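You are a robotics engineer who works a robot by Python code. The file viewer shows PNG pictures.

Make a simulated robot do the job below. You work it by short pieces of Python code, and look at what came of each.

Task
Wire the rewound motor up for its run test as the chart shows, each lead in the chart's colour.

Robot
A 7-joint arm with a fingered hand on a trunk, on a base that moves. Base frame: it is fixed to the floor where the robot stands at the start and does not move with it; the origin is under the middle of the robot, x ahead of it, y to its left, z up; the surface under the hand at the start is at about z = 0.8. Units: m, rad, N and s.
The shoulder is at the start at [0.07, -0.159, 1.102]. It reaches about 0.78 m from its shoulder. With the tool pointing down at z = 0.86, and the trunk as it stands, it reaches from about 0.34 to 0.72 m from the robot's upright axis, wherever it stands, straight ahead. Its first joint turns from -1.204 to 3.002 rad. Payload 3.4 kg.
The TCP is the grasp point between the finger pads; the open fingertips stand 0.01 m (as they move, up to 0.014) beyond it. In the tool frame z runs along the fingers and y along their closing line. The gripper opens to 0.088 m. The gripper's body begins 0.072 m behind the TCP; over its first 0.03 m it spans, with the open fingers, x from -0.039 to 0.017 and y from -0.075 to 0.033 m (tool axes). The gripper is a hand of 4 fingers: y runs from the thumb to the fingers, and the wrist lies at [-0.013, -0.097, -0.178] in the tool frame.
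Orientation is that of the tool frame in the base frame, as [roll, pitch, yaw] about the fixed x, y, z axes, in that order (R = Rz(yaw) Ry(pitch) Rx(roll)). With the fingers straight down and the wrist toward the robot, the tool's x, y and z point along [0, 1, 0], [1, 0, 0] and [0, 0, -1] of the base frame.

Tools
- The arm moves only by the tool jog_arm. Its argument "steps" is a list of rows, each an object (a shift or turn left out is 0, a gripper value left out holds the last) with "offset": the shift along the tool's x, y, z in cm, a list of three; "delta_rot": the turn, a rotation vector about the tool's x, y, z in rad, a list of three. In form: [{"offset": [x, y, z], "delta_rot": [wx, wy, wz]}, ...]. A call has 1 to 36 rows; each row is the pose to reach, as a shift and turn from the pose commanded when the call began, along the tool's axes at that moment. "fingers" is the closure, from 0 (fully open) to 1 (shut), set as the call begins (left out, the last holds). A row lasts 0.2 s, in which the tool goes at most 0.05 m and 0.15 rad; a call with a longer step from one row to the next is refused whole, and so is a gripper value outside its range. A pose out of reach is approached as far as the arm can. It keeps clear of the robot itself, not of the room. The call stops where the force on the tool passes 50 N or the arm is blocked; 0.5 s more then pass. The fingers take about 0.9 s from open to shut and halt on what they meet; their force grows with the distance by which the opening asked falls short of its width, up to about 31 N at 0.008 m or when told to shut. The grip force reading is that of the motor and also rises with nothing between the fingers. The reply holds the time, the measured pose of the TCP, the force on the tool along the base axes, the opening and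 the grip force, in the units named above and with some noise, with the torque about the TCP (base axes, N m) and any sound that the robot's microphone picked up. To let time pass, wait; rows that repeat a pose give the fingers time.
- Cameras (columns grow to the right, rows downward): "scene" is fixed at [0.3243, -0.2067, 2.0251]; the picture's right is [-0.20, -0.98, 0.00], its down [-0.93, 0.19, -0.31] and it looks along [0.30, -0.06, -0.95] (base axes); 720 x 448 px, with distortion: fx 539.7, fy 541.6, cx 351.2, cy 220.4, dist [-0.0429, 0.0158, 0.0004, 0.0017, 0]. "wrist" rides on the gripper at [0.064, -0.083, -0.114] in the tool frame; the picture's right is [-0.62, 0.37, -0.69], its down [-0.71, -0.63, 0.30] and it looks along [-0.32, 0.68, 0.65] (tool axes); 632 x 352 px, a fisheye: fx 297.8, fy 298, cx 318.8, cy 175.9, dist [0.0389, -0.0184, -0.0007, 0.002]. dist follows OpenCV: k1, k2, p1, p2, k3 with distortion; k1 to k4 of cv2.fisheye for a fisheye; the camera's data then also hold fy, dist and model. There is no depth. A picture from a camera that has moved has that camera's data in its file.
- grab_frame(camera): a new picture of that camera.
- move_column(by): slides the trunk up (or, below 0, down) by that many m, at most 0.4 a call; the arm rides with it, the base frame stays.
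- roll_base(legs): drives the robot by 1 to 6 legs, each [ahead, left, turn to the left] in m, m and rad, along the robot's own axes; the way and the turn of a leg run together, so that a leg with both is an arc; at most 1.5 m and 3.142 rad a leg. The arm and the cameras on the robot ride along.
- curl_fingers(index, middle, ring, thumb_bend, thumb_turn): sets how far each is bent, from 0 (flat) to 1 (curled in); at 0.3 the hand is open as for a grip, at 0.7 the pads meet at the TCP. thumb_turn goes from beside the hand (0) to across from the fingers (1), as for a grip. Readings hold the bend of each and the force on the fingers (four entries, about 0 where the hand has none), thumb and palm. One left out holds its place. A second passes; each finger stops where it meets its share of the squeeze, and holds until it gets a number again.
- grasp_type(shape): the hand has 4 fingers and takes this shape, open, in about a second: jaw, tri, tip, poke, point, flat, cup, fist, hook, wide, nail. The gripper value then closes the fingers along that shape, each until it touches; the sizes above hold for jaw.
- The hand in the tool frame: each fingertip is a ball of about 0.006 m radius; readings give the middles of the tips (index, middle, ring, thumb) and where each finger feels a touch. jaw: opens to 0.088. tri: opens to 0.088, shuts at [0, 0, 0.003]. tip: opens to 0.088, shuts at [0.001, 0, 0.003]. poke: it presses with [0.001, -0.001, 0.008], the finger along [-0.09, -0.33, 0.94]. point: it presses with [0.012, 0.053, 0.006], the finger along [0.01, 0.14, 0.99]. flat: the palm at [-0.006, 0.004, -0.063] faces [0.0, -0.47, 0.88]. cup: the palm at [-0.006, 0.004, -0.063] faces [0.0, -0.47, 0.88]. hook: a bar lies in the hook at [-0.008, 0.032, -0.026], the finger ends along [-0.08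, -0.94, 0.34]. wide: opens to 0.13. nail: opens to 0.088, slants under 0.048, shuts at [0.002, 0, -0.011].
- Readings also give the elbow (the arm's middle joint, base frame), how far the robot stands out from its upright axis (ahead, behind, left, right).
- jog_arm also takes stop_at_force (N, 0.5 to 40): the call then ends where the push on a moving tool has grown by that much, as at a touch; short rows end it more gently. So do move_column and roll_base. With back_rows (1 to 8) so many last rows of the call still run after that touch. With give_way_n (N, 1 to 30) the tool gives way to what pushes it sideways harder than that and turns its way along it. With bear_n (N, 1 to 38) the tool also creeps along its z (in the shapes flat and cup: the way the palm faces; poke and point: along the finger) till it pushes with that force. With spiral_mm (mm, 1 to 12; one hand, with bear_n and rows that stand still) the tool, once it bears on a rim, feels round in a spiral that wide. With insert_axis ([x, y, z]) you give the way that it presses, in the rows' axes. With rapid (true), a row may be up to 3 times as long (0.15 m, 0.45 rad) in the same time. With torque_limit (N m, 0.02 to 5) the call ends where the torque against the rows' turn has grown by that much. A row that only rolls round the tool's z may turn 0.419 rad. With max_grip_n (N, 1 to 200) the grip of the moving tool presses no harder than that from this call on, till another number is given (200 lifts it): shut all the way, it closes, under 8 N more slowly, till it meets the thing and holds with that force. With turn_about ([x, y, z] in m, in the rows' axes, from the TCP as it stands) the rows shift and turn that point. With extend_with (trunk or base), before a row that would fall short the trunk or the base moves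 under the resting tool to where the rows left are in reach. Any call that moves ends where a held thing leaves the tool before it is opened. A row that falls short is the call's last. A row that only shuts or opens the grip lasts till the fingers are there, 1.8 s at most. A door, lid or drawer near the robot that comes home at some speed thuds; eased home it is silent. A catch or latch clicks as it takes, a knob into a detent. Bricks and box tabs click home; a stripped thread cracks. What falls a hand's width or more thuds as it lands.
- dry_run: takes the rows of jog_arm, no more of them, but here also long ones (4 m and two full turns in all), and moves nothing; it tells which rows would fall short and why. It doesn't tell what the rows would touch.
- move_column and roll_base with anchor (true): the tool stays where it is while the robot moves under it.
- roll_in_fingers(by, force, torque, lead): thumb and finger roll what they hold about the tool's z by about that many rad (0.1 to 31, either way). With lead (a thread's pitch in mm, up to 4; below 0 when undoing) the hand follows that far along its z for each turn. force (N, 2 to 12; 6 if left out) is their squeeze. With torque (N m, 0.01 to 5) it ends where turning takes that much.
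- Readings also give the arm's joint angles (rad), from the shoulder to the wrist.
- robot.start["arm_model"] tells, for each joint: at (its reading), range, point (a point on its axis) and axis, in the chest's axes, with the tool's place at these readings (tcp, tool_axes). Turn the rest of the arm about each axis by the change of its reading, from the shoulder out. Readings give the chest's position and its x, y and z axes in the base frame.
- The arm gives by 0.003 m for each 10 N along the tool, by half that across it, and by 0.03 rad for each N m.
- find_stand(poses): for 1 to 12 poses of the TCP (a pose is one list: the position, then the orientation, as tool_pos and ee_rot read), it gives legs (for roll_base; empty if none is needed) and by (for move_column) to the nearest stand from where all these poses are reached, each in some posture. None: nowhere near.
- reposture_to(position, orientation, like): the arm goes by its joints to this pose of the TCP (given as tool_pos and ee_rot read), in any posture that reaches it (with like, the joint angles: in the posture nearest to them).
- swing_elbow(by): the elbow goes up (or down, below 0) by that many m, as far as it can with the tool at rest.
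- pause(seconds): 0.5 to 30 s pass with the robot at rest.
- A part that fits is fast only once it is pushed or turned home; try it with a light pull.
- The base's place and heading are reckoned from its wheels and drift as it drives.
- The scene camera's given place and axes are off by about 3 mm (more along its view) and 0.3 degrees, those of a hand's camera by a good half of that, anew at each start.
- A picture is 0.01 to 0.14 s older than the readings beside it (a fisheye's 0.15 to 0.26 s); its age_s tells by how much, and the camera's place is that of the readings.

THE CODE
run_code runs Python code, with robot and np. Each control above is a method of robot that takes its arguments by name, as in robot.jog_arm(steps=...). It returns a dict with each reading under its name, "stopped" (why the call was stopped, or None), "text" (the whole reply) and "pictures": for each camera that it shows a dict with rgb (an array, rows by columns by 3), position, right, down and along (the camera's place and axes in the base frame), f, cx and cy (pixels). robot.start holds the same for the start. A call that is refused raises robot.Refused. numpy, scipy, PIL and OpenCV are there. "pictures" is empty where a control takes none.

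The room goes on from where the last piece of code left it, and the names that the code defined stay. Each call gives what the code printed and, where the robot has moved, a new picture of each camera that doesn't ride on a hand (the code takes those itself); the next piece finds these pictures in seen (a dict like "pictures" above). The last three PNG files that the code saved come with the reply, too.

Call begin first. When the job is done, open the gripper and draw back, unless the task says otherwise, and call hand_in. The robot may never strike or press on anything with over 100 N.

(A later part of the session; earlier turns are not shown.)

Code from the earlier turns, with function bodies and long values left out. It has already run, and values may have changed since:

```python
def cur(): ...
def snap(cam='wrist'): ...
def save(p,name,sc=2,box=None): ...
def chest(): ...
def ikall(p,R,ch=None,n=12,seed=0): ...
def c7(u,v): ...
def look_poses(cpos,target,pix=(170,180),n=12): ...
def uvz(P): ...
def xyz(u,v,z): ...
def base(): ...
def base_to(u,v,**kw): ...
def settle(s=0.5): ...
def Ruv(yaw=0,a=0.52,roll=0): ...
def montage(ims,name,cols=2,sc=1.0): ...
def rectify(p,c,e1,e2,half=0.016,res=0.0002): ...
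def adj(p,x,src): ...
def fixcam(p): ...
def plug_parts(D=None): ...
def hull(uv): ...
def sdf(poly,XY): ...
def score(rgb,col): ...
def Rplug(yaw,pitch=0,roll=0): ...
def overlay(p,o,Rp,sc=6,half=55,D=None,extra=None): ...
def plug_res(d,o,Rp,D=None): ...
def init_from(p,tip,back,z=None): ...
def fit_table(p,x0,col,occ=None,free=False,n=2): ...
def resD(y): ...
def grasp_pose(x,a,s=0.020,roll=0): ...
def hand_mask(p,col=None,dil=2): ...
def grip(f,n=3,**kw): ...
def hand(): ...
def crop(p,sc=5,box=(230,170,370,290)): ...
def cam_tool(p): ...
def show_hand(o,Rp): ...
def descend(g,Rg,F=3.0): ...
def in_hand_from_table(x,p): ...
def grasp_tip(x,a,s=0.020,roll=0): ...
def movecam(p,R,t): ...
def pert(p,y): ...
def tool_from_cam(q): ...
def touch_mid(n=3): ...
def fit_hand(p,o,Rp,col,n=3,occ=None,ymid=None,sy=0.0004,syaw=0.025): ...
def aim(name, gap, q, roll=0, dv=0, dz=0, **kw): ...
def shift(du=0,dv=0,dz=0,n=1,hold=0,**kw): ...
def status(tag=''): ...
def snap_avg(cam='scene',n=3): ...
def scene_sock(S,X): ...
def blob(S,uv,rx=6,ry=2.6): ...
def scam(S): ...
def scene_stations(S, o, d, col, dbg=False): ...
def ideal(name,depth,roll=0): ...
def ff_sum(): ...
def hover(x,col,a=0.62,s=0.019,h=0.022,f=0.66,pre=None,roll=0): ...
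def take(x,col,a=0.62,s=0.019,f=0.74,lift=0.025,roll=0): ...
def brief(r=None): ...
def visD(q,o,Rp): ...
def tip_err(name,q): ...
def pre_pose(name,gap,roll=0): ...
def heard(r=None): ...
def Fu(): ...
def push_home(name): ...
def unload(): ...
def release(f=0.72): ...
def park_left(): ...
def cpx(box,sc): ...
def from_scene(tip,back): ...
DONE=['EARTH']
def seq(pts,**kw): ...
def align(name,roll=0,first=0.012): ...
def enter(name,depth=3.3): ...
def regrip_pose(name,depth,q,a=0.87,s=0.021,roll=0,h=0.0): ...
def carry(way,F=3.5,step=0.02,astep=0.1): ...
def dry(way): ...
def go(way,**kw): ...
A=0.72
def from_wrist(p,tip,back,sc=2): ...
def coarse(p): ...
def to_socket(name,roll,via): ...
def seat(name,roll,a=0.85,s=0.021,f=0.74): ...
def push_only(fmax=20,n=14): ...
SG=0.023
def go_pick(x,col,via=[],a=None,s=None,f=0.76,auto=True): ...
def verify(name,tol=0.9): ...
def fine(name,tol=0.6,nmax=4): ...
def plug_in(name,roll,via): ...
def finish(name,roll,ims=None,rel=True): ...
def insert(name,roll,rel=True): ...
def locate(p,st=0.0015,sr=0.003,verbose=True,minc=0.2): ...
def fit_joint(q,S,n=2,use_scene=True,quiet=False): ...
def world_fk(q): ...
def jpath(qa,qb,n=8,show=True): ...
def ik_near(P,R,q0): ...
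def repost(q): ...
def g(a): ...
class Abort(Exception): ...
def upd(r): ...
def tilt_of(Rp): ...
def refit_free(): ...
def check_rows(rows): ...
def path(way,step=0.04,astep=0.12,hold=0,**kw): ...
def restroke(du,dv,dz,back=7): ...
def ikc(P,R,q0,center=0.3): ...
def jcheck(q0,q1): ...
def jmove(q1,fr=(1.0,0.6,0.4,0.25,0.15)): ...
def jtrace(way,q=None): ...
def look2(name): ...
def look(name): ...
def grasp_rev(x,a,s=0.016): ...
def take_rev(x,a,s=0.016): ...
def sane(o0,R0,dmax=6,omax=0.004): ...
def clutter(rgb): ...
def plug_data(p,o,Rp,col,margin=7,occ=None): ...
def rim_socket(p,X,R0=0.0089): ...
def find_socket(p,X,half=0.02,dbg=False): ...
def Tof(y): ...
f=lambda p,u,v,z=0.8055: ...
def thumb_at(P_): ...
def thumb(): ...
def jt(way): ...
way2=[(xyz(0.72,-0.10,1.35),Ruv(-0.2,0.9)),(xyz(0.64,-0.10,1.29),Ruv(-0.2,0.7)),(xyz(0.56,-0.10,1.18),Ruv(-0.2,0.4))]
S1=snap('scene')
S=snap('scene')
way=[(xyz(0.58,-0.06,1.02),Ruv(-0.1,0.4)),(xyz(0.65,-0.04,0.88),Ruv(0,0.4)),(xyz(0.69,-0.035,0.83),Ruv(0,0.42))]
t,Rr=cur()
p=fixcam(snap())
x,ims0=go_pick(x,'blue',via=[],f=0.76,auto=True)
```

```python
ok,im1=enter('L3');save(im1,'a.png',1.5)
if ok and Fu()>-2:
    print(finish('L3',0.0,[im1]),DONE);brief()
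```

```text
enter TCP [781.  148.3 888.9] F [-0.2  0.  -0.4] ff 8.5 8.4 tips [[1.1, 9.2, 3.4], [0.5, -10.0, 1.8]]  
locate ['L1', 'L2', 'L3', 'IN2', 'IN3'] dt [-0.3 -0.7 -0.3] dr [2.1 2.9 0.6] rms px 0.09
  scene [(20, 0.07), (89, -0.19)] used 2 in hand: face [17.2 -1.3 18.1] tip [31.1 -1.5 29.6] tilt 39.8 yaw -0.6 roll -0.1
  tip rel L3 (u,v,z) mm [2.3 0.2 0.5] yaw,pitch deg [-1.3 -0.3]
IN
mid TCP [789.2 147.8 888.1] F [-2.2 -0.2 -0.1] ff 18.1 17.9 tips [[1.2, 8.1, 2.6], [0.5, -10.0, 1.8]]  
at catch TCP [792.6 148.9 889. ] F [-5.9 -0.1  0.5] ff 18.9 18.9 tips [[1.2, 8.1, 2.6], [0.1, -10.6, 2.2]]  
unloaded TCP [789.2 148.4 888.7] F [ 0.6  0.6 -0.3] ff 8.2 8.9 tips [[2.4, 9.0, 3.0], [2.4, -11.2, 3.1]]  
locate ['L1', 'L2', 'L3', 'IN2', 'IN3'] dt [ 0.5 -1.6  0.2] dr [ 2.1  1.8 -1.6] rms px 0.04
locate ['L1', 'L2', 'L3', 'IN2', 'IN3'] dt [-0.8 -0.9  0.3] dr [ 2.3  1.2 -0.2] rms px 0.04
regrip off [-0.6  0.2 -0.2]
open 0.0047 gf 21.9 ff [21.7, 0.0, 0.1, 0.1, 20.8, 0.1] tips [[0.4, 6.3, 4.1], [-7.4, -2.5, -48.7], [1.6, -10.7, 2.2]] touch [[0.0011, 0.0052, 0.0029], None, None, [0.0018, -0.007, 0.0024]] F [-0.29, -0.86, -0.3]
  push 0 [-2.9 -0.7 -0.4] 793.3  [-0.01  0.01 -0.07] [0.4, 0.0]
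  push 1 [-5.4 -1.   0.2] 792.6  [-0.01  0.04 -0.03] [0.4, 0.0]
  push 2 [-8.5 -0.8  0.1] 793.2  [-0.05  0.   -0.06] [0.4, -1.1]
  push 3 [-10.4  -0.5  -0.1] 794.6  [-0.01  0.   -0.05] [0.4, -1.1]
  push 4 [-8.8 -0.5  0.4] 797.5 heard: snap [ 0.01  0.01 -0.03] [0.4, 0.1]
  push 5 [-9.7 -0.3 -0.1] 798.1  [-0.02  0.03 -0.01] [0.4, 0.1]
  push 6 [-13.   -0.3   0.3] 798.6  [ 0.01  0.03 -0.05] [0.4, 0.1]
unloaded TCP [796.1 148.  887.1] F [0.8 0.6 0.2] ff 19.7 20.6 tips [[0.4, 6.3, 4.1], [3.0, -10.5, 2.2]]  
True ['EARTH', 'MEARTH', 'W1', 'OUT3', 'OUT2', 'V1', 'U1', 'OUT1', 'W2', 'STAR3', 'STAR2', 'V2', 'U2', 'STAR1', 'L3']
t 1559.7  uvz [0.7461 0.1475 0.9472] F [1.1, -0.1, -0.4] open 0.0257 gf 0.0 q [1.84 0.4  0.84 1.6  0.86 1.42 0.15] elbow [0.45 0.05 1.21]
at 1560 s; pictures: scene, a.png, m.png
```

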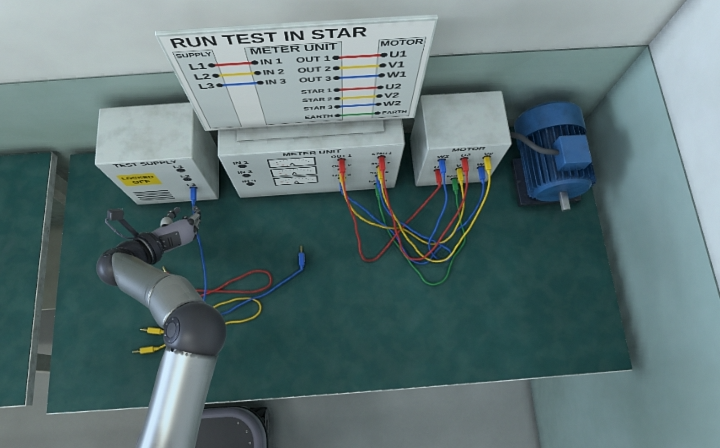

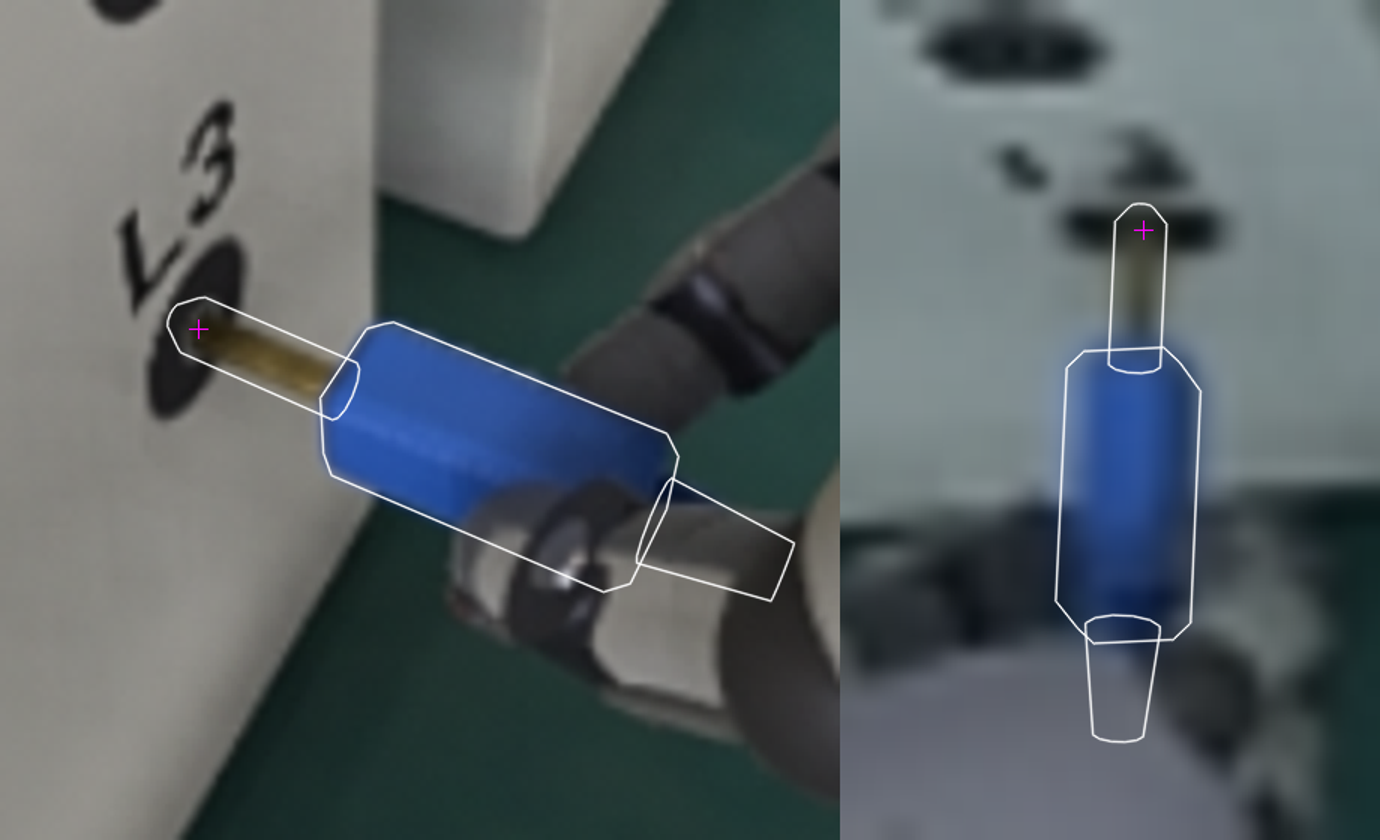

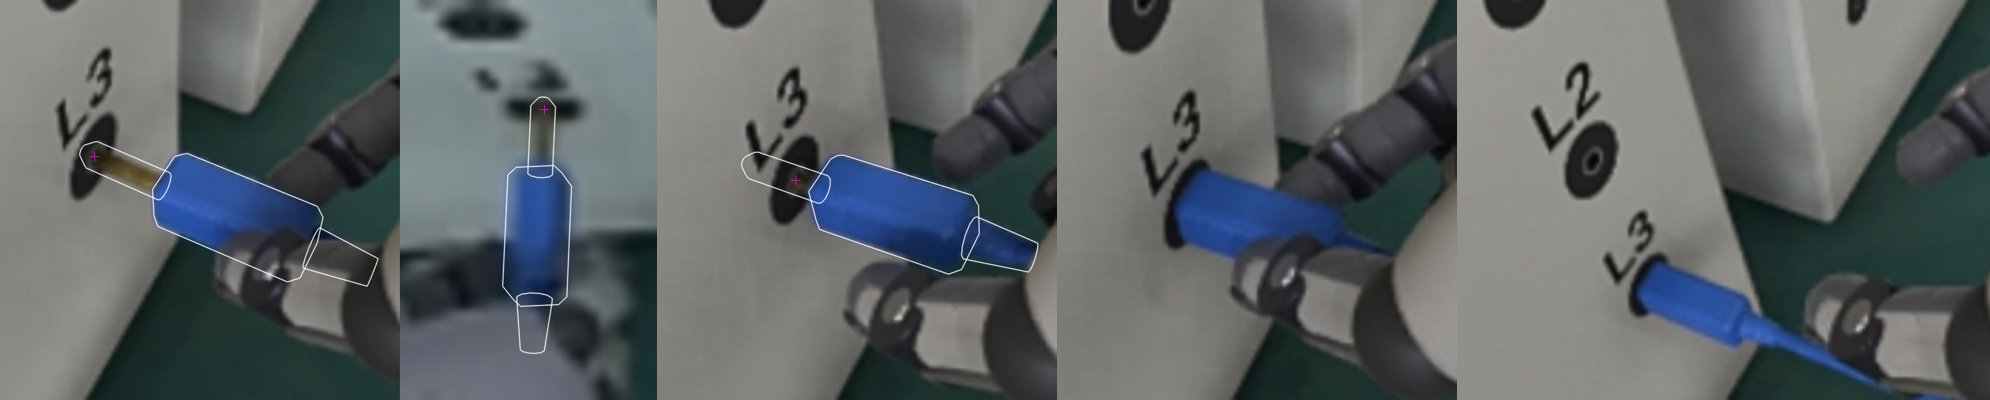

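```python
x=from_scene((300,246),(302.3,267))
via=[(xyz(0.69,0.12,0.99),Ruv(0,A)),(xyz(0.66,-0.08,0.96),Ruv(0,A))]
x,ims0=go_pick(x,'blue',via=via,f=0.76,auto=True);brief()
if ims0:
    via=[(xyz(0.66,-0.08,0.90),Ruv(0,A)),(xyz(0.70,0.01,0.91),Ruv(0,A))]
    ims=to_socket('IN3',0.0,via);montage(ims,'a.png');brief()
```

```text
plug face uvz [ 0.671 -0.084  0.806] yaw rel 3
hover fit shift mm [-0.2 -1.4] deg -5.7 rms 0.094 pose err [-1.7  1.3  0.2]
t 1563.9  uvz [ 0.6437 -0.0841  0.8316] F [0.0, 0.6, 0.3] open 0.0291 gf 0.0 q [1.82 1.02 0.5  1.76 0.37 1.03 0.12] elbow [ 0.35 -0.09  1.18]
down 0 TCP-g [2.  0.4 1. ] ff [0.1, 0.0, 0.0, 0.0, 0.6, 0.0]
in hand: face [16.3 -0.9 18.8] tip [29.8 -1.  30.6] tilt 41.0 yaw -0.3 roll -0.3
open 0.009 gf 9.2 ff [7.8, 0.0, 0.0, 0.1, 7.9, 0.1] tips [[1.1, 9.2, 2.9], [-6.5, -1.6, -49.1], [0.0, -9.8, 1.9]] touch [[0.0012, 0.0058, 0.0029], None, None, [0.0009, -0.0059, 0.0021]] F [-0.2, 0.02, -0.26]
open 0.0086 gf 8.6 ff [7.9, 0.1, 0.0, 0.0, 7.9, 0.0] tips [[1.1, 9.2, 2.9], [-6.5, -1.6, -49.1], [0.0, -9.8, 1.9]] touch [[0.0015, 0.0062, 0.0032], None, None, [0.0018, -0.0064, 0.002]] F [0.25, 0.03, 0.19]
in hand: face [15.3  0.1 21. ] tip [28.4  0.  33.3] tilt 43.2 yaw -0.2 roll 0.1
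t 1572.0  uvz [ 0.6443 -0.0852  0.8357] F [0.1, 0.2, -0.2] open 0.0086 gf 8.6 q [1.85 1.01 0.5  1.78 0.45 1.09 0.11] elbow [ 0.35 -0.09  1.18]
 TCP [729.2  20.4 898.1] F [ 0.  -0.9  0.7] ff 7.8 7.8 tips [[1.1, 9.2, 2.9], [0.0, -9.8, 1.9]]  
in hand: face [15.6 -0.1 20.6] tip [29.  -0.3 32.7] tilt 42.1 yaw -0.7 roll 0.0
t 1576.3  uvz [0.7484 0.0209 0.8907] F [0.0, 0.1, -0.7] open 0.0086 gf 9.7 q [ 1.82  0.61  0.69  1.51  0.81  1.15 -0.  ] elbow [ 0.42 -0.    1.19]
locate ['IN1', 'IN2', 'IN3'] dt [ 0.8 -0.  -0.4] dr [-1.   0.5  0.3] rms px 0.01
  scene [(33, -0.29), (87, -0.41)] used 1 in hand: face [15.7 -0.6 19.9] tip [28.9 -0.8 32.1] tilt 42.7 yaw -0.6 roll 0.0
  tip rel IN3 (u,v,z) mm [-28.1   1.8   0.8] yaw,pitch deg [ 0.2 -0.5]
locate ['IN1', 'IN2', 'IN3'] dt [ 0.7 -0.6  0.4] dr [-0.4 -1.8  0.1] rms px 0.03
  scene [(25, -0.18), (90, -0.5)] used 1 in hand: face [15.5 -0.6 20.1] tip [28.9 -0.8 32.2] tilt 42.2 yaw -0.5 roll 0.2
  tip rel IN3 (u,v,z) mm [-12.1   0.6  -0.1] yaw,pitch deg [0.1 0.4]
locate ['IN1', 'IN2', 'IN3'] dt [ 0.1 -0.2 -0.3] dr [-0.1 -1.5  0. ] rms px 0.05
  scene [(21, 0.08), (93, -0.22)] used 2 in hand: face [15.8 -1.  19.4] tip [29.2 -1.1 31.5] tilt 42.1 yaw -0.3 roll -0.1
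  tip rel IN3 (u,v,z) mm [-2.5 -1.3  0.5] yaw,pitch deg [-0.2  0.6]
locate ['IN1', 'IN2', 'IN3'] dt [ 0.3  0.  -0.5] dr [-0.5 -1.4  0.1] rms px 0.05
  scene [(21, 0.03), (94, -0.16)] used 2 in hand: face [15.9 -1.  19.4] tip [29.3 -1.1 31.5] tilt 42.1 yaw -0.3 roll -0.0
  tip rel IN3 (u,v,z) mm [-3.8 -0.2  0.2] yaw,pitch deg [-0.1  0.6]
t 1582.4  uvz [0.7731 0.0173 0.8897] F [0.8, 0.5, 0.1] open 0.007 gf 9.0 q [ 1.76  0.58  0.73  1.37  0.83  1.1  -0.06] elbow [0.43 0.01 1.18]
at 1582 s; pictures: scene, f.png, a.png
```

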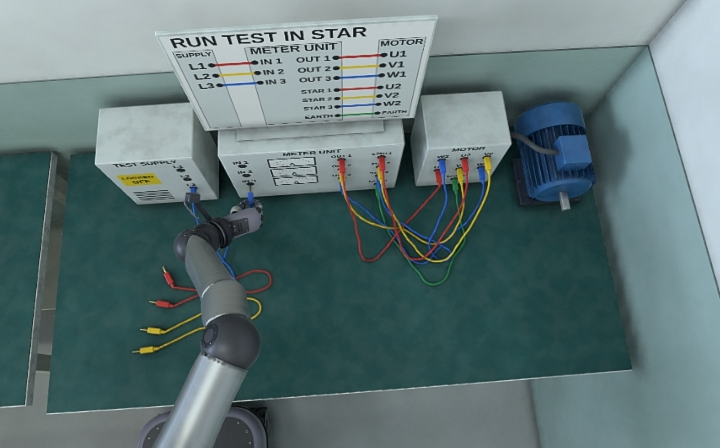

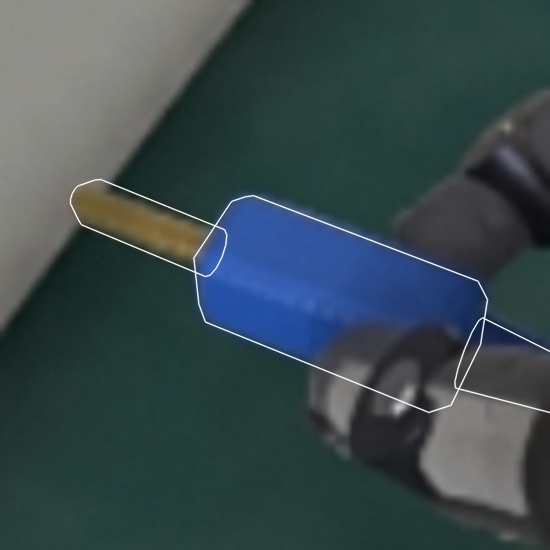

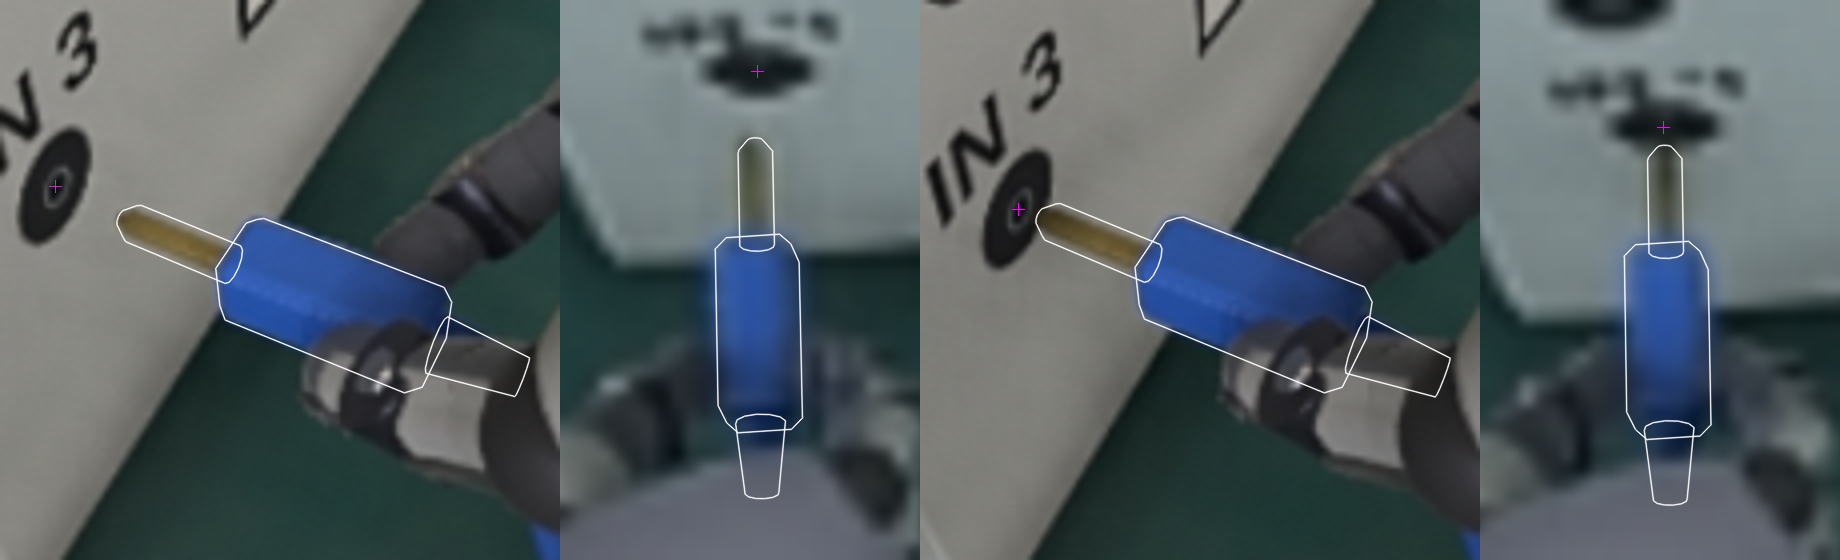

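```python
ok,im1=enter('IN3')
if ok and Fu()>-2:
    print(finish('IN3',0.0,[im1]),DONE);brief()
    go([(xyz(0.68,-0.03,1.02),Ruv(0,0.6)),(xyz(0.62,-0.22,1.08),Ruv(0.2,0.5))],step=0.03)
    S=snap_avg('scene',2);save(S,'s.png',8,(110,180,310,380))
else: save(im1,'a.png',1.5)
```

```text
enter TCP [780.5  17.6 889. ] F [-0.3  0.   0.3] ff 7.8 7.7 tips [[1.1, 9.2, 2.9], [0.5, -9.3, 1.6]]  
locate ['IN1', 'IN2', 'IN3'] dt [ 0.6 -0.2  0.1] dr [-0.4 -2.1  0.2] rms px 0.04
  scene [(17, 0.08), (90, -0.21)] used 2 in hand: face [15.8 -1.2 19.6] tip [29.  -1.4 31.7] tilt 42.5 yaw -0.7 roll -0.2
  tip rel IN3 (u,v,z) mm [ 3.7 -0.2  0.1] yaw,pitch deg [0.3 0.2]
IN
mid TCP [789.1  18.6 888.9] F [-3.1 -0.3  0.6] ff 18.7 18.5 tips [[0.5, 7.6, 3.0], [-1.2, -9.6, 2.4]]  
at catch TCP [792.   17.4 888.9] F [-6.6  0.5  0.3] ff 19.2 19.9 tips [[0.5, 7.6, 3.0], [-1.2, -9.6, 2.4]]  
unloaded TCP [789.8  18.4 888.7] F [ 0.7  1.2 -0.6] ff 7.2 8.6 tips [[0.8, 8.7, 3.3], [1.8, -11.6, 1.4]]  
locate ['IN1', 'IN2', 'IN3'] dt [ 0.4 -0.6 -0.5] dr [ 0.  -1.1  0. ] rms px 0.03
locate ['IN1', 'IN2', 'IN3'] dt [ 0.4 -0.4 -0.1] dr [-0.9 -0.5  0. ] rms px 0.02
regrip off [ 1.  -0.2  0.3]
open 0.0048 gf 22.1 ff [21.1, 0.0, 0.1, 0.0, 21.1, 0.0] tips [[1.1, 8.2, 2.9], [-7.7, -2.5, -48.8], [1.1, -10.4, 1.9]] touch [[0.0006, 0.0053, 0.0039], None, None, [0.001, -0.0071, 0.0021]] F [0.35, 0.11, 0.08]
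  push 0 [-2.9 -0.1  0. ] 791.3  [ 0.02  0.   -0.04] [1.1, -0.1]
  push 1 [-6.7 -0.3 -0.1] 791.2  [-0.03  0.   -0.04] [1.1, -1.1]
  push 2 [-8.6 -0.4 -0.1] 791.3  [-0.05  0.01 -0.04] [1.1, -0.5]
  push 3 [-10.6  -0.2  -0.1] 791.3  [-0.02  0.04 -0.02] [1.1, -0.5]
  push 4 [-11.3   0.9   0.2] 795.5 heard: snap [ 0.03  0.01 -0.03] [1.1, -0.5]
  push 5 [-9.6 -0.2 -0.1] 796.4  [ 0.01  0.03 -0.06] [1.1, -0.5]
  push 6 [-12.8   1.1   0.2] 796.7  [ 0.    0.04 -0.02] [1.1, -0.5]
unloaded TCP [794.3  19.8 885.4] F [-0.9  1.1 -0.5] ff 20.2 21.8 tips [[1.6, 7.2, 4.2], [2.5, -10.0, 1.7]]  
True ['EARTH', 'MEARTH', 'W1', 'OUT3', 'OUT2', 'V1', 'U1', 'OUT1', 'W2', 'STAR3', 'STAR2', 'V2', 'U2', 'STAR1', 'L3', 'IN3']
t 1609.4  uvz [0.7428 0.0183 0.9469] F [0.4, -0.6, -0.3] open 0.0233 gf 0.0 q [1.95 0.7  0.68 1.66 0.73 1.23 0.06] elbow [ 0.41 -0.02  1.22]
at 1613 s; pictures: scene, m.png, s.png
```

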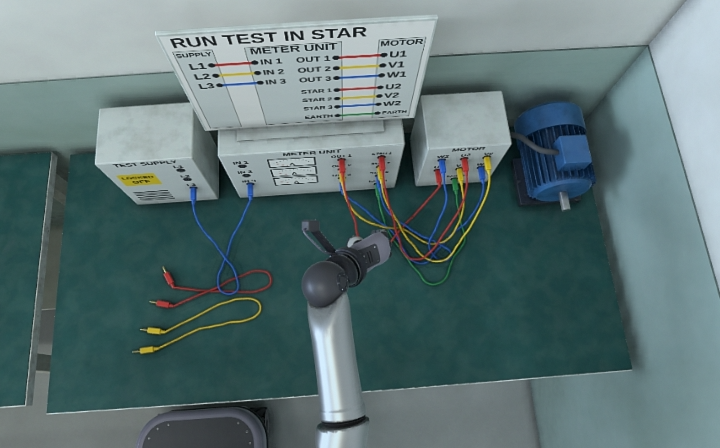

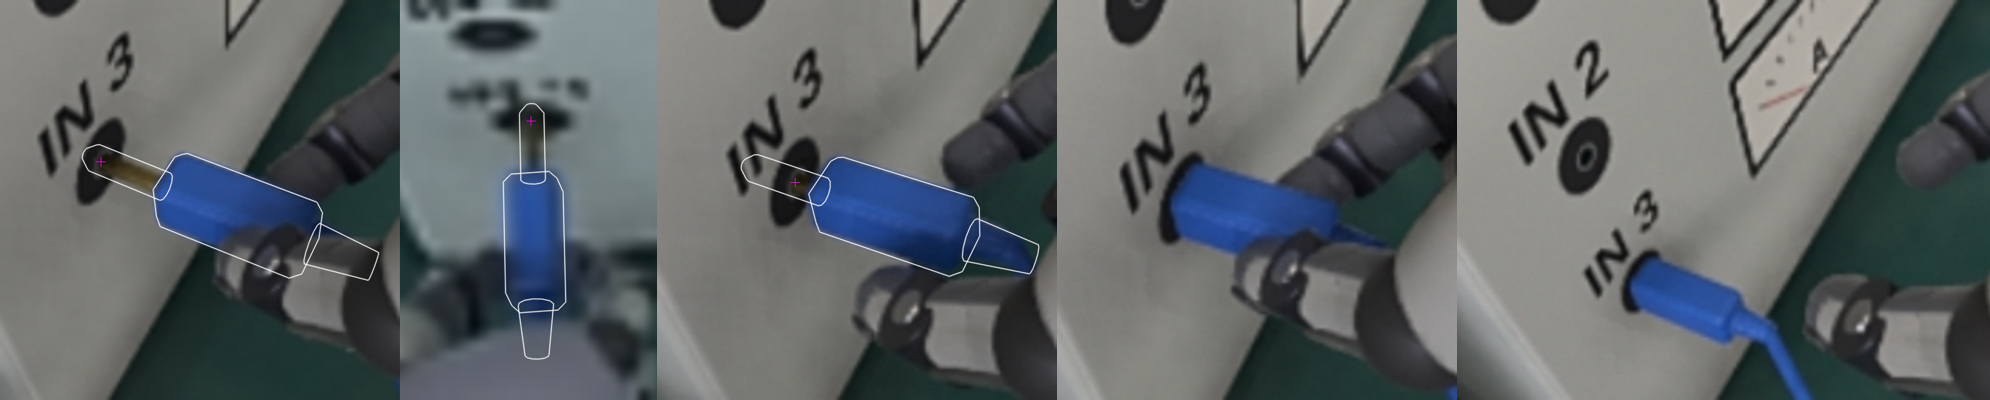

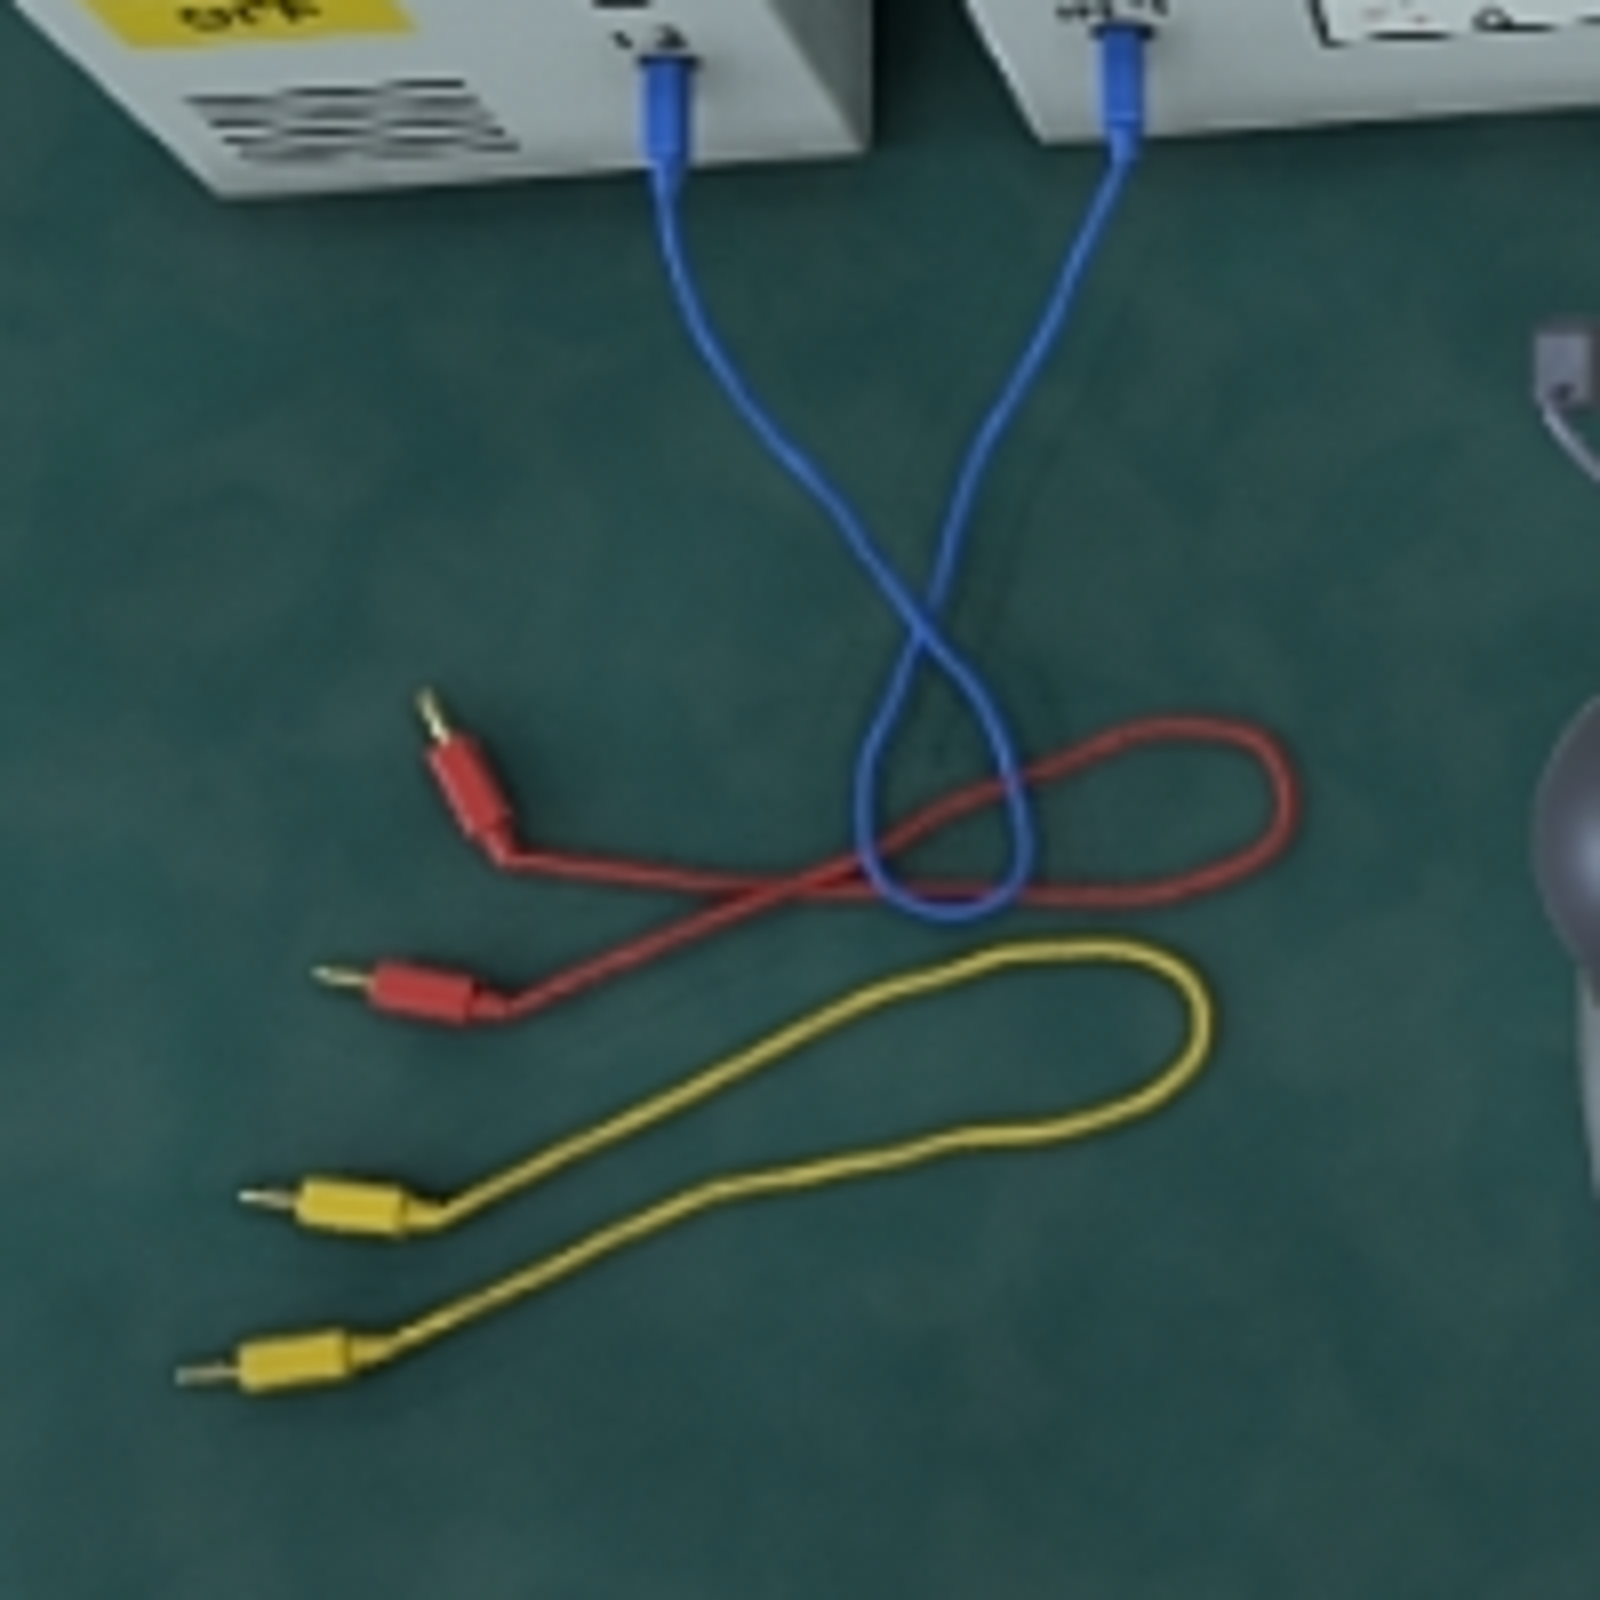

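```python
c=cpx((110,180),8)
xy1=from_scene(c(241,1196),c(405,1210));xy2=from_scene(c(178,1377),c(345,1356));xr1=from_scene(c(315,972),c(470,1000));xr2=from_scene(c(422,690),c(485,820))
for x_ in (xy1,xy2,xr1,xr2):
    gp,Rg=grasp_tip(x_,A,SG)
    print([(round(float(m),2),np.round(q,2).tolist()) for m,q,el in sorted(ikall(gp,Rg,n=10),key=lambda a:-a[0])[:2]])
gp,Rg=grasp_tip(xy1,A,SG)
via=[(xyz(0.64,0.0,1.05),Ruv(0.5,0.5)),(xyz(0.60,0.22,0.95),Ruv(1.2,0.55))]
print(dry(via+[(gp+[0,0,0.06],Rg),(gp,Rg)]),jt(via+[(gp+[0,0,0.06],Rg),(gp,Rg)]));brief()
```

```text
plug face uvz [0.519 0.269 0.806] yaw rel 81
plug face uvz [0.474 0.285 0.806] yaw rel 93
plug face uvz [0.579 0.251 0.806] yaw rel 76
plug face uvz [0.648 0.232 0.806] yaw rel 26
[(0.31, [1.84, 0.51, 0.22, 2.21, -0.55, 0.95, 0.33]), (0.31, [1.05, 1.15, 1.25, 2.21, -0.24, 0.62, -0.7])]
[(0.27, [1.84, 0.51, 0.19, 2.24, -0.74, 0.9, 0.3]), (0.27, [1.01, 1.19, 1.25, 2.24, -0.23, 0.46, -0.85])]
[(0.46, [1.13, 1.08, 1.26, 2.06, -0.12, 0.59, -0.67]), (0.46, [1.06, 1.09, 1.33, 2.06, -0.1, 0.58, -0.73])]
[(0.6, [1.59, 0.42, 0.75, 1.92, 0.42, 1.41, 0.25]), (0.6, [1.72, 0.26, 0.57, 1.92, 0.53, 1.32, 0.42])]
every row is in reach ([1.29, 1.09, 0.97, 2.21, -0.33, 0.65, -0.51], 0.14, 0.0)
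t 1613.0  uvz [ 0.6219 -0.2211  1.0795] F [0.5, 0.1, 0.4] open 0.0233 gf 0.1 q [ 2.72  1.54  0.62  1.63  0.99  1.24 -1.49] elbow [ 0.22 -0.13  1.17]
at 1613 s; pictures: scene
```

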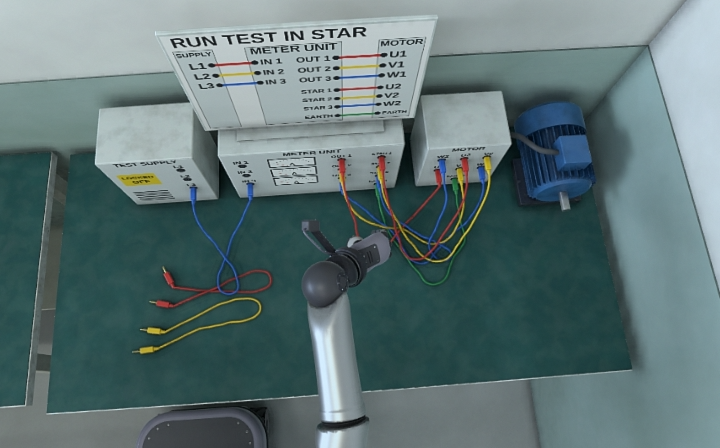

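```python
x,ims0=go_pick(xy1,'yellow',via=via,f=0.76,auto=True);brief()
if ims0: montage(ims0,'m.png')
via=[(xyz(0.56,0.24,0.89),Ruv(1.3,0.65)),(xyz(0.66,0.14,0.96),Ruv(0.6,A)),(xyz(0.70,0.03,0.96),Ruv(0,A))]
print(dry(via),jt(via))
```

```text
hover fit shift mm [-1.1  0.4] deg -1.8 rms 0.107 pose err [-2.2  1.7  0.5]
t 1619.0  uvz [0.513  0.2455 0.8319] F [-1.2, 0.2, 0.6] open 0.0267 gf 0.0 q [ 1.54  1.07  0.77  2.28 -0.29  0.68 -0.44] elbow [ 0.34 -0.09  1.13]
down 0 TCP-g [ 0.4 -0.2  0.6] ff [0.5, 0.0, 0.0, 0.1, 0.7, 0.1]
in hand: face [16.2 -0.8 19.2] tip [29.8 -0.8 31. ] tilt 40.9 yaw -0.2 roll -0.3
open 0.0073 gf 8.6 ff [8.1, 0.0, 0.0, 0.0, 8.6, 0.1] tips [[0.6, 8.6, 3.4], [-7.7, -2.2, -49.2], [0.2, -11.1, 1.5]] touch [[0.0012, 0.0055, 0.003], None, None, [0.0004, -0.0073, 0.0038]] F [0.0, 0.03, 0.64]
open 0.0073 gf 8.9 ff [8.1, 0.1, 0.0, 0.0, 8.0, 0.1] tips [[0.6, 8.6, 3.4], [-7.7, -2.2, -49.2], [0.2, -11.1, 1.5]] touch [[0.001, 0.005, 0.0032], None, None, [-0.0001, -0.0072, 0.0019]] F [-0.05, -0.24, 0.04]
in hand: face [15.8 -1.  19.9] tip [28.5 -1.1 32.7] tilt 45.2 yaw -0.1 roll 0.3
t 1626.2  uvz [0.5147 0.2436 0.8335] F [0.1, -0.2, -0.1] open 0.0073 gf 8.9 q [ 1.52  1.08  0.79  2.29 -0.26  0.72 -0.46] elbow [ 0.33 -0.09  1.13]
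every row is in reach ([2.02, 0.8, 0.74, 1.84, 0.82, 1.35, -0.09], 0.2, 0.0)
at 1626 s; pictures: scene, m.png
```

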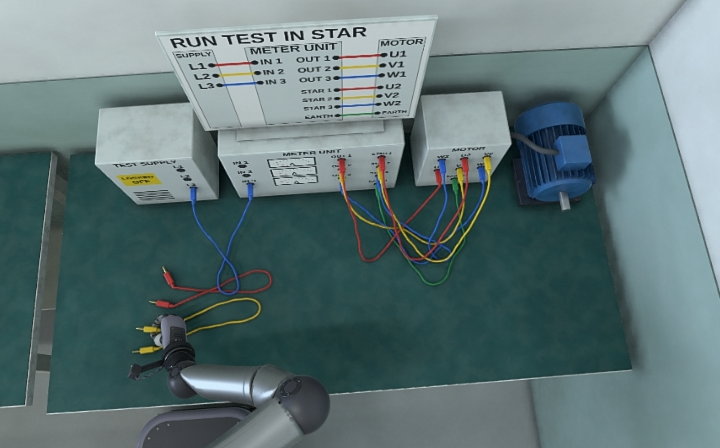

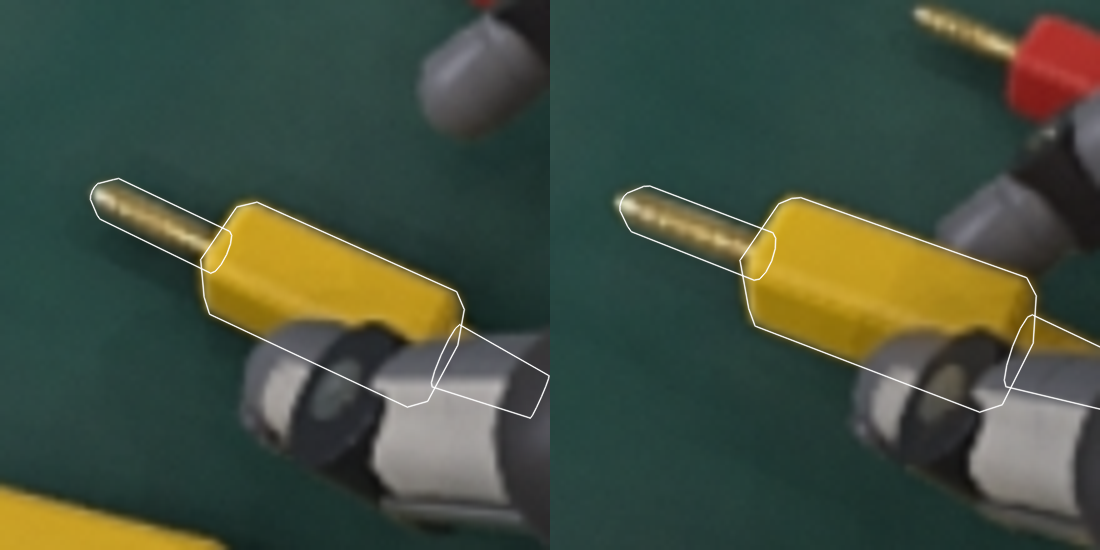

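```python
ims=to_socket('IN2',0.0,via);montage(ims,'a.png');brief()
```

```text
TCP [730.3  21.  947.8] F [-0.6  0.2 -0.7] ff 8.0 8.0 tips [[0.7, 9.2, 3.8], [0.9, -11.1, 2.3]]  
in hand: face [16.3 -0.9 19.3] tip [29.5 -0.7 31.5] tilt 42.9 yaw 0.4 roll 0.6
t 1632.7  uvz [0.7495 0.0188 0.9382] F [0.4, -0.1, -0.1] open 0.0073 gf 9.0 q [ 1.76  0.8   0.99  1.59  0.7   1.3  -0.21] elbow [ 0.4  -0.04  1.18]
locate ['IN1', 'IN2'] dt [ 0.1 -0.1 -0.1] dr [-0.7  0.6 -0. ] rms px 0.02
  scene [(35, -1.24), (146, -0.41)] used 1 in hand: face [16.5 -1.3 18.5] tip [29.8 -1.4 30.6] tilt 42.1 yaw -0.2 roll 0.3
  tip rel IN2 (u,v,z) mm [-29.1   1.2   0.8] yaw,pitch deg [0.9 0.8]
locate ['IN1', 'IN2'] dt [ 0.6 -0.6  0.1] dr [-1.   0.1  0. ] rms px 0.02
  scene [(33, -1.14), (146, -0.35)] used 1 in hand: face [16.5 -1.3 18.5] tip [29.7 -1.2 30.7] tilt 42.7 yaw 0.2 roll 0.1
  tip rel IN2 (u,v,z) mm [-12.8  -0.4  -0.3] yaw,pitch deg [-0.4 -0.5]
locate ['IN1', 'IN2'] dt [ 0.7  0.6 -0.1] dr [ 0.4 -0.5  0.4] rms px 0.01
  scene [(22, 0.07), (142, -0.16)] used 2 in hand: face [15.9 -2.  18.4] tip [28.6 -2.  31.1] tilt 44.8 yaw 0.1 roll -0.1
  tip rel IN2 (u,v,z) mm [-3.3  0.2 -1.3] yaw,pitch deg [-0.3 -2.6]
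locate ['IN1', 'IN2'] dt [0.1 0.4 0.3] dr [ 0.2 -0.   0.2] rms px 0.01
  scene [(21, 0.04), (146, -0.18)] used 2 in hand: face [15.8 -2.  18.4] tip [28.6 -2.  31.1] tilt 44.8 yaw 0.1 roll -0.1
  tip rel IN2 (u,v,z) mm [-3.2  0.6 -0.3] yaw,pitch deg [-0.2 -2.6]
locate ['IN1', 'IN2'] dt [ 0.3 -0.5 -0.5] dr [ 0.3 -1.3 -0. ] rms px 0.03
  scene [(19, 0.09), (139, -0.23)] used 2 in hand: face [16.2 -1.3 18.9] tip [29.1 -1.1 31.3] tilt 43.9 yaw 0.7 roll -0.0
  tip rel IN2 (u,v,z) mm [-1.8 -0.6  0.2] yaw,pitch deg [-0.9 -1.6]
t 1641.4  uvz [0.7752 0.0185 0.9396] F [0.1, 0.1, -0.8] open 0.0076 gf 9.0 q [ 1.74  0.71  1.    1.43  0.77  1.25 -0.27] elbow [ 0.42 -0.02  1.18]
at 1641 s; pictures: scene, f.png, a.png
```

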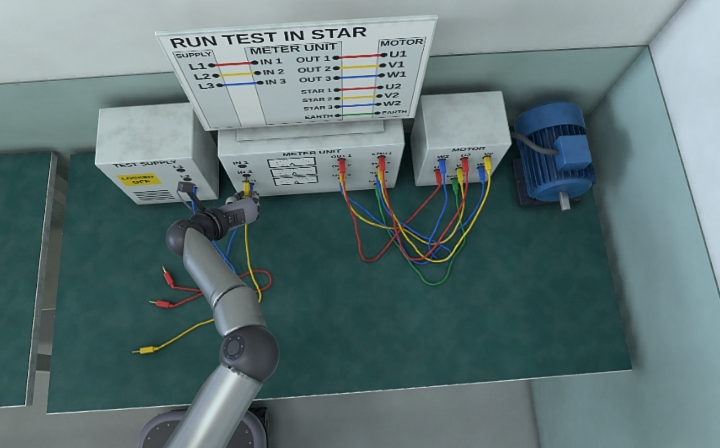

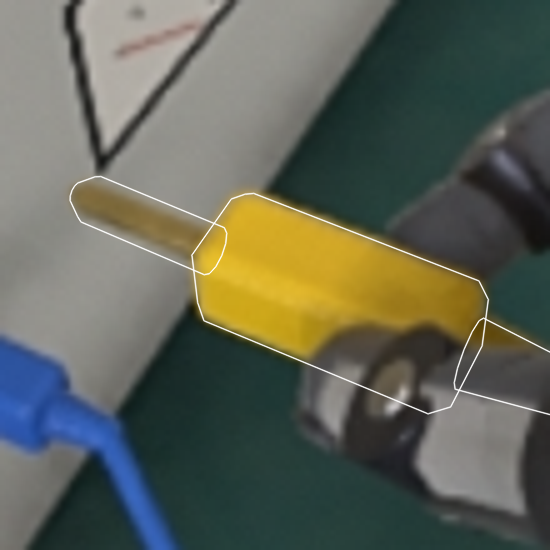

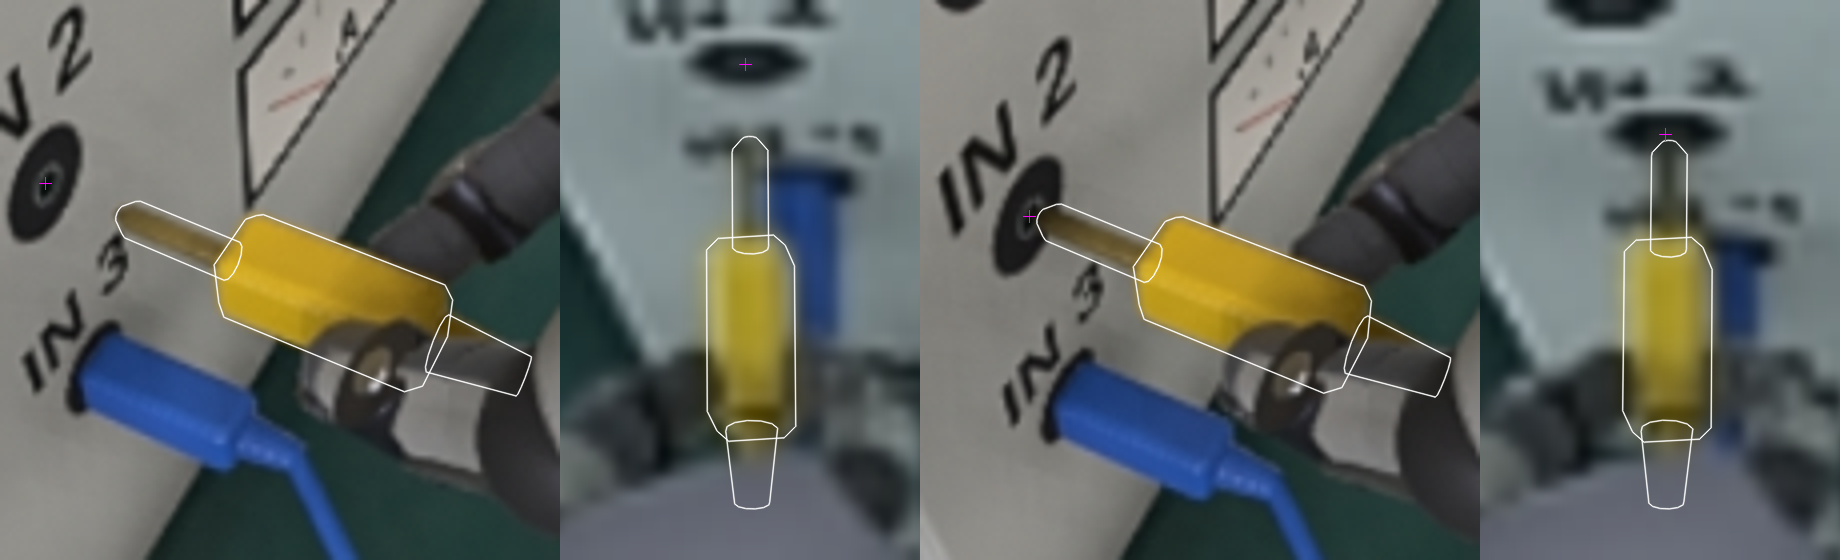

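```python
ok,im1=enter('IN2')
if ok and Fu()>-2:
    print(finish('IN2',0.0,[im1]),DONE);brief()
else: save(im1,'a.png',1.5)
```

```text
enter TCP [780.4  16.4 938. ] F [-0.4  0.3 -0.2] ff 7.8 8.0 tips [[1.5, 7.8, 2.4], [1.1, -10.6, 2.5]]  
locate ['IN1', 'IN2'] dt [0.3 0.1 0.1] dr [-0.4  0.5  0.1] rms px 0.01
  scene [(20, 0.07), (135, -0.19)] used 2 in hand: face [15.8 -1.9 19. ] tip [28.5 -1.9 31.7] tilt 45.1 yaw -0.1 roll -0.1
  tip rel IN2 (u,v,z) mm [ 2.2 -0.8 -0.9] yaw,pitch deg [-0.1 -2.9]
IN
mid TCP [789.6  16.5 937.9] F [-3.4 -0.3  0.3] ff 18.5 18.4 tips [[1.5, 7.8, 2.4], [0.4, -10.8, 2.1]]  
at catch TCP [791.   16.4 938.1] F [-6.9  1.7  0.2] ff 17.8 19.5 tips [[1.5, 7.8, 2.4], [-0.3, -10.8, 2.2]]  
unloaded TCP [789.   17.5 937.2] F [-0.3  1.2  0.5] ff 10.8 12.1 tips [[0.8, 8.1, 2.7], [0.2, -10.6, 2.2]]  
locate ['IN1', 'IN2'] dt [ 0.1 -0.2 -0. ] dr [-0.3  0.2 -0. ] rms px 0.01
locate ['IN1', 'IN2'] dt [ 0.7 -0.4 -0.5] dr [ 0.  -1.   0.2] rms px 0.02
regrip off [ 0.1 -0.5 -0.5]
open 0.0045 gf 21.8 ff [20.6, 0.1, 0.1, 0.0, 20.1, 0.1] tips [[1.9, 7.0, 4.4], [-7.0, -1.6, -48.9], [0.2, -11.2, 2.5]] touch [[0.0009, 0.0053, 0.0035], None, None, [0.001, -0.008, 0.0022]] F [0.72, -0.48, -0.08]
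  push 0 [-1.1 -0.6  0. ] 790.5  [ 0.02  0.01 -0.05] [1.9, -1.4]
  push 1 [-4.6 -1.4 -0.6] 791.2  [ 0.    0.01 -0.05] [1.9, -1.4]
  push 2 [-6.  -1.1 -0. ] 794.4  [ 0.    0.01 -0.06] [1.9, -1.4]
  push 3 [-7.7 -0.4  0. ] 795.1  [ 0.02  0.01 -0.03] [1.9, -1.4]
  push 4 [-11.1   1.1  -0.1] 795.2  [ 0.01  0.05 -0.04] [1.9, -1.4]
  push 5 [-9.3 -0.4 -0.2] 797.9 heard: snap [ 0.04  0.04 -0.03] [1.9, -1.3]
  push 6 [-10.4   0.5   0.3] 799.2  [ 0.02  0.   -0.05] [1.9, -1.3]
  push 7 [-13.2   0.6  -0.1] 799.6  [ 0.01  0.03 -0.04] [1.9, -1.1]
unloaded TCP [797.9  18.3 936.3] F [ 0.4 -0.1 -0.1] ff 20.1 20.8 tips [[1.9, 7.0, 4.4], [2.5, -10.5, 2.0]]  
True ['EARTH', 'MEARTH', 'W1', 'OUT3', 'OUT2', 'V1', 'U1', 'OUT1', 'W2', 'STAR3', 'STAR2', 'V2', 'U2', 'STAR1', 'L3', 'IN3', 'IN2']
t 1667.8  uvz [0.7462 0.0185 0.9955] F [-0.1, 0.0, -1.1] open 0.0246 gf 0.1 q [ 1.84  0.86  1.02  1.7   0.66  1.37 -0.19] elbow [ 0.39 -0.05  1.21]
at 1668 s; pictures: scene, m.png
```

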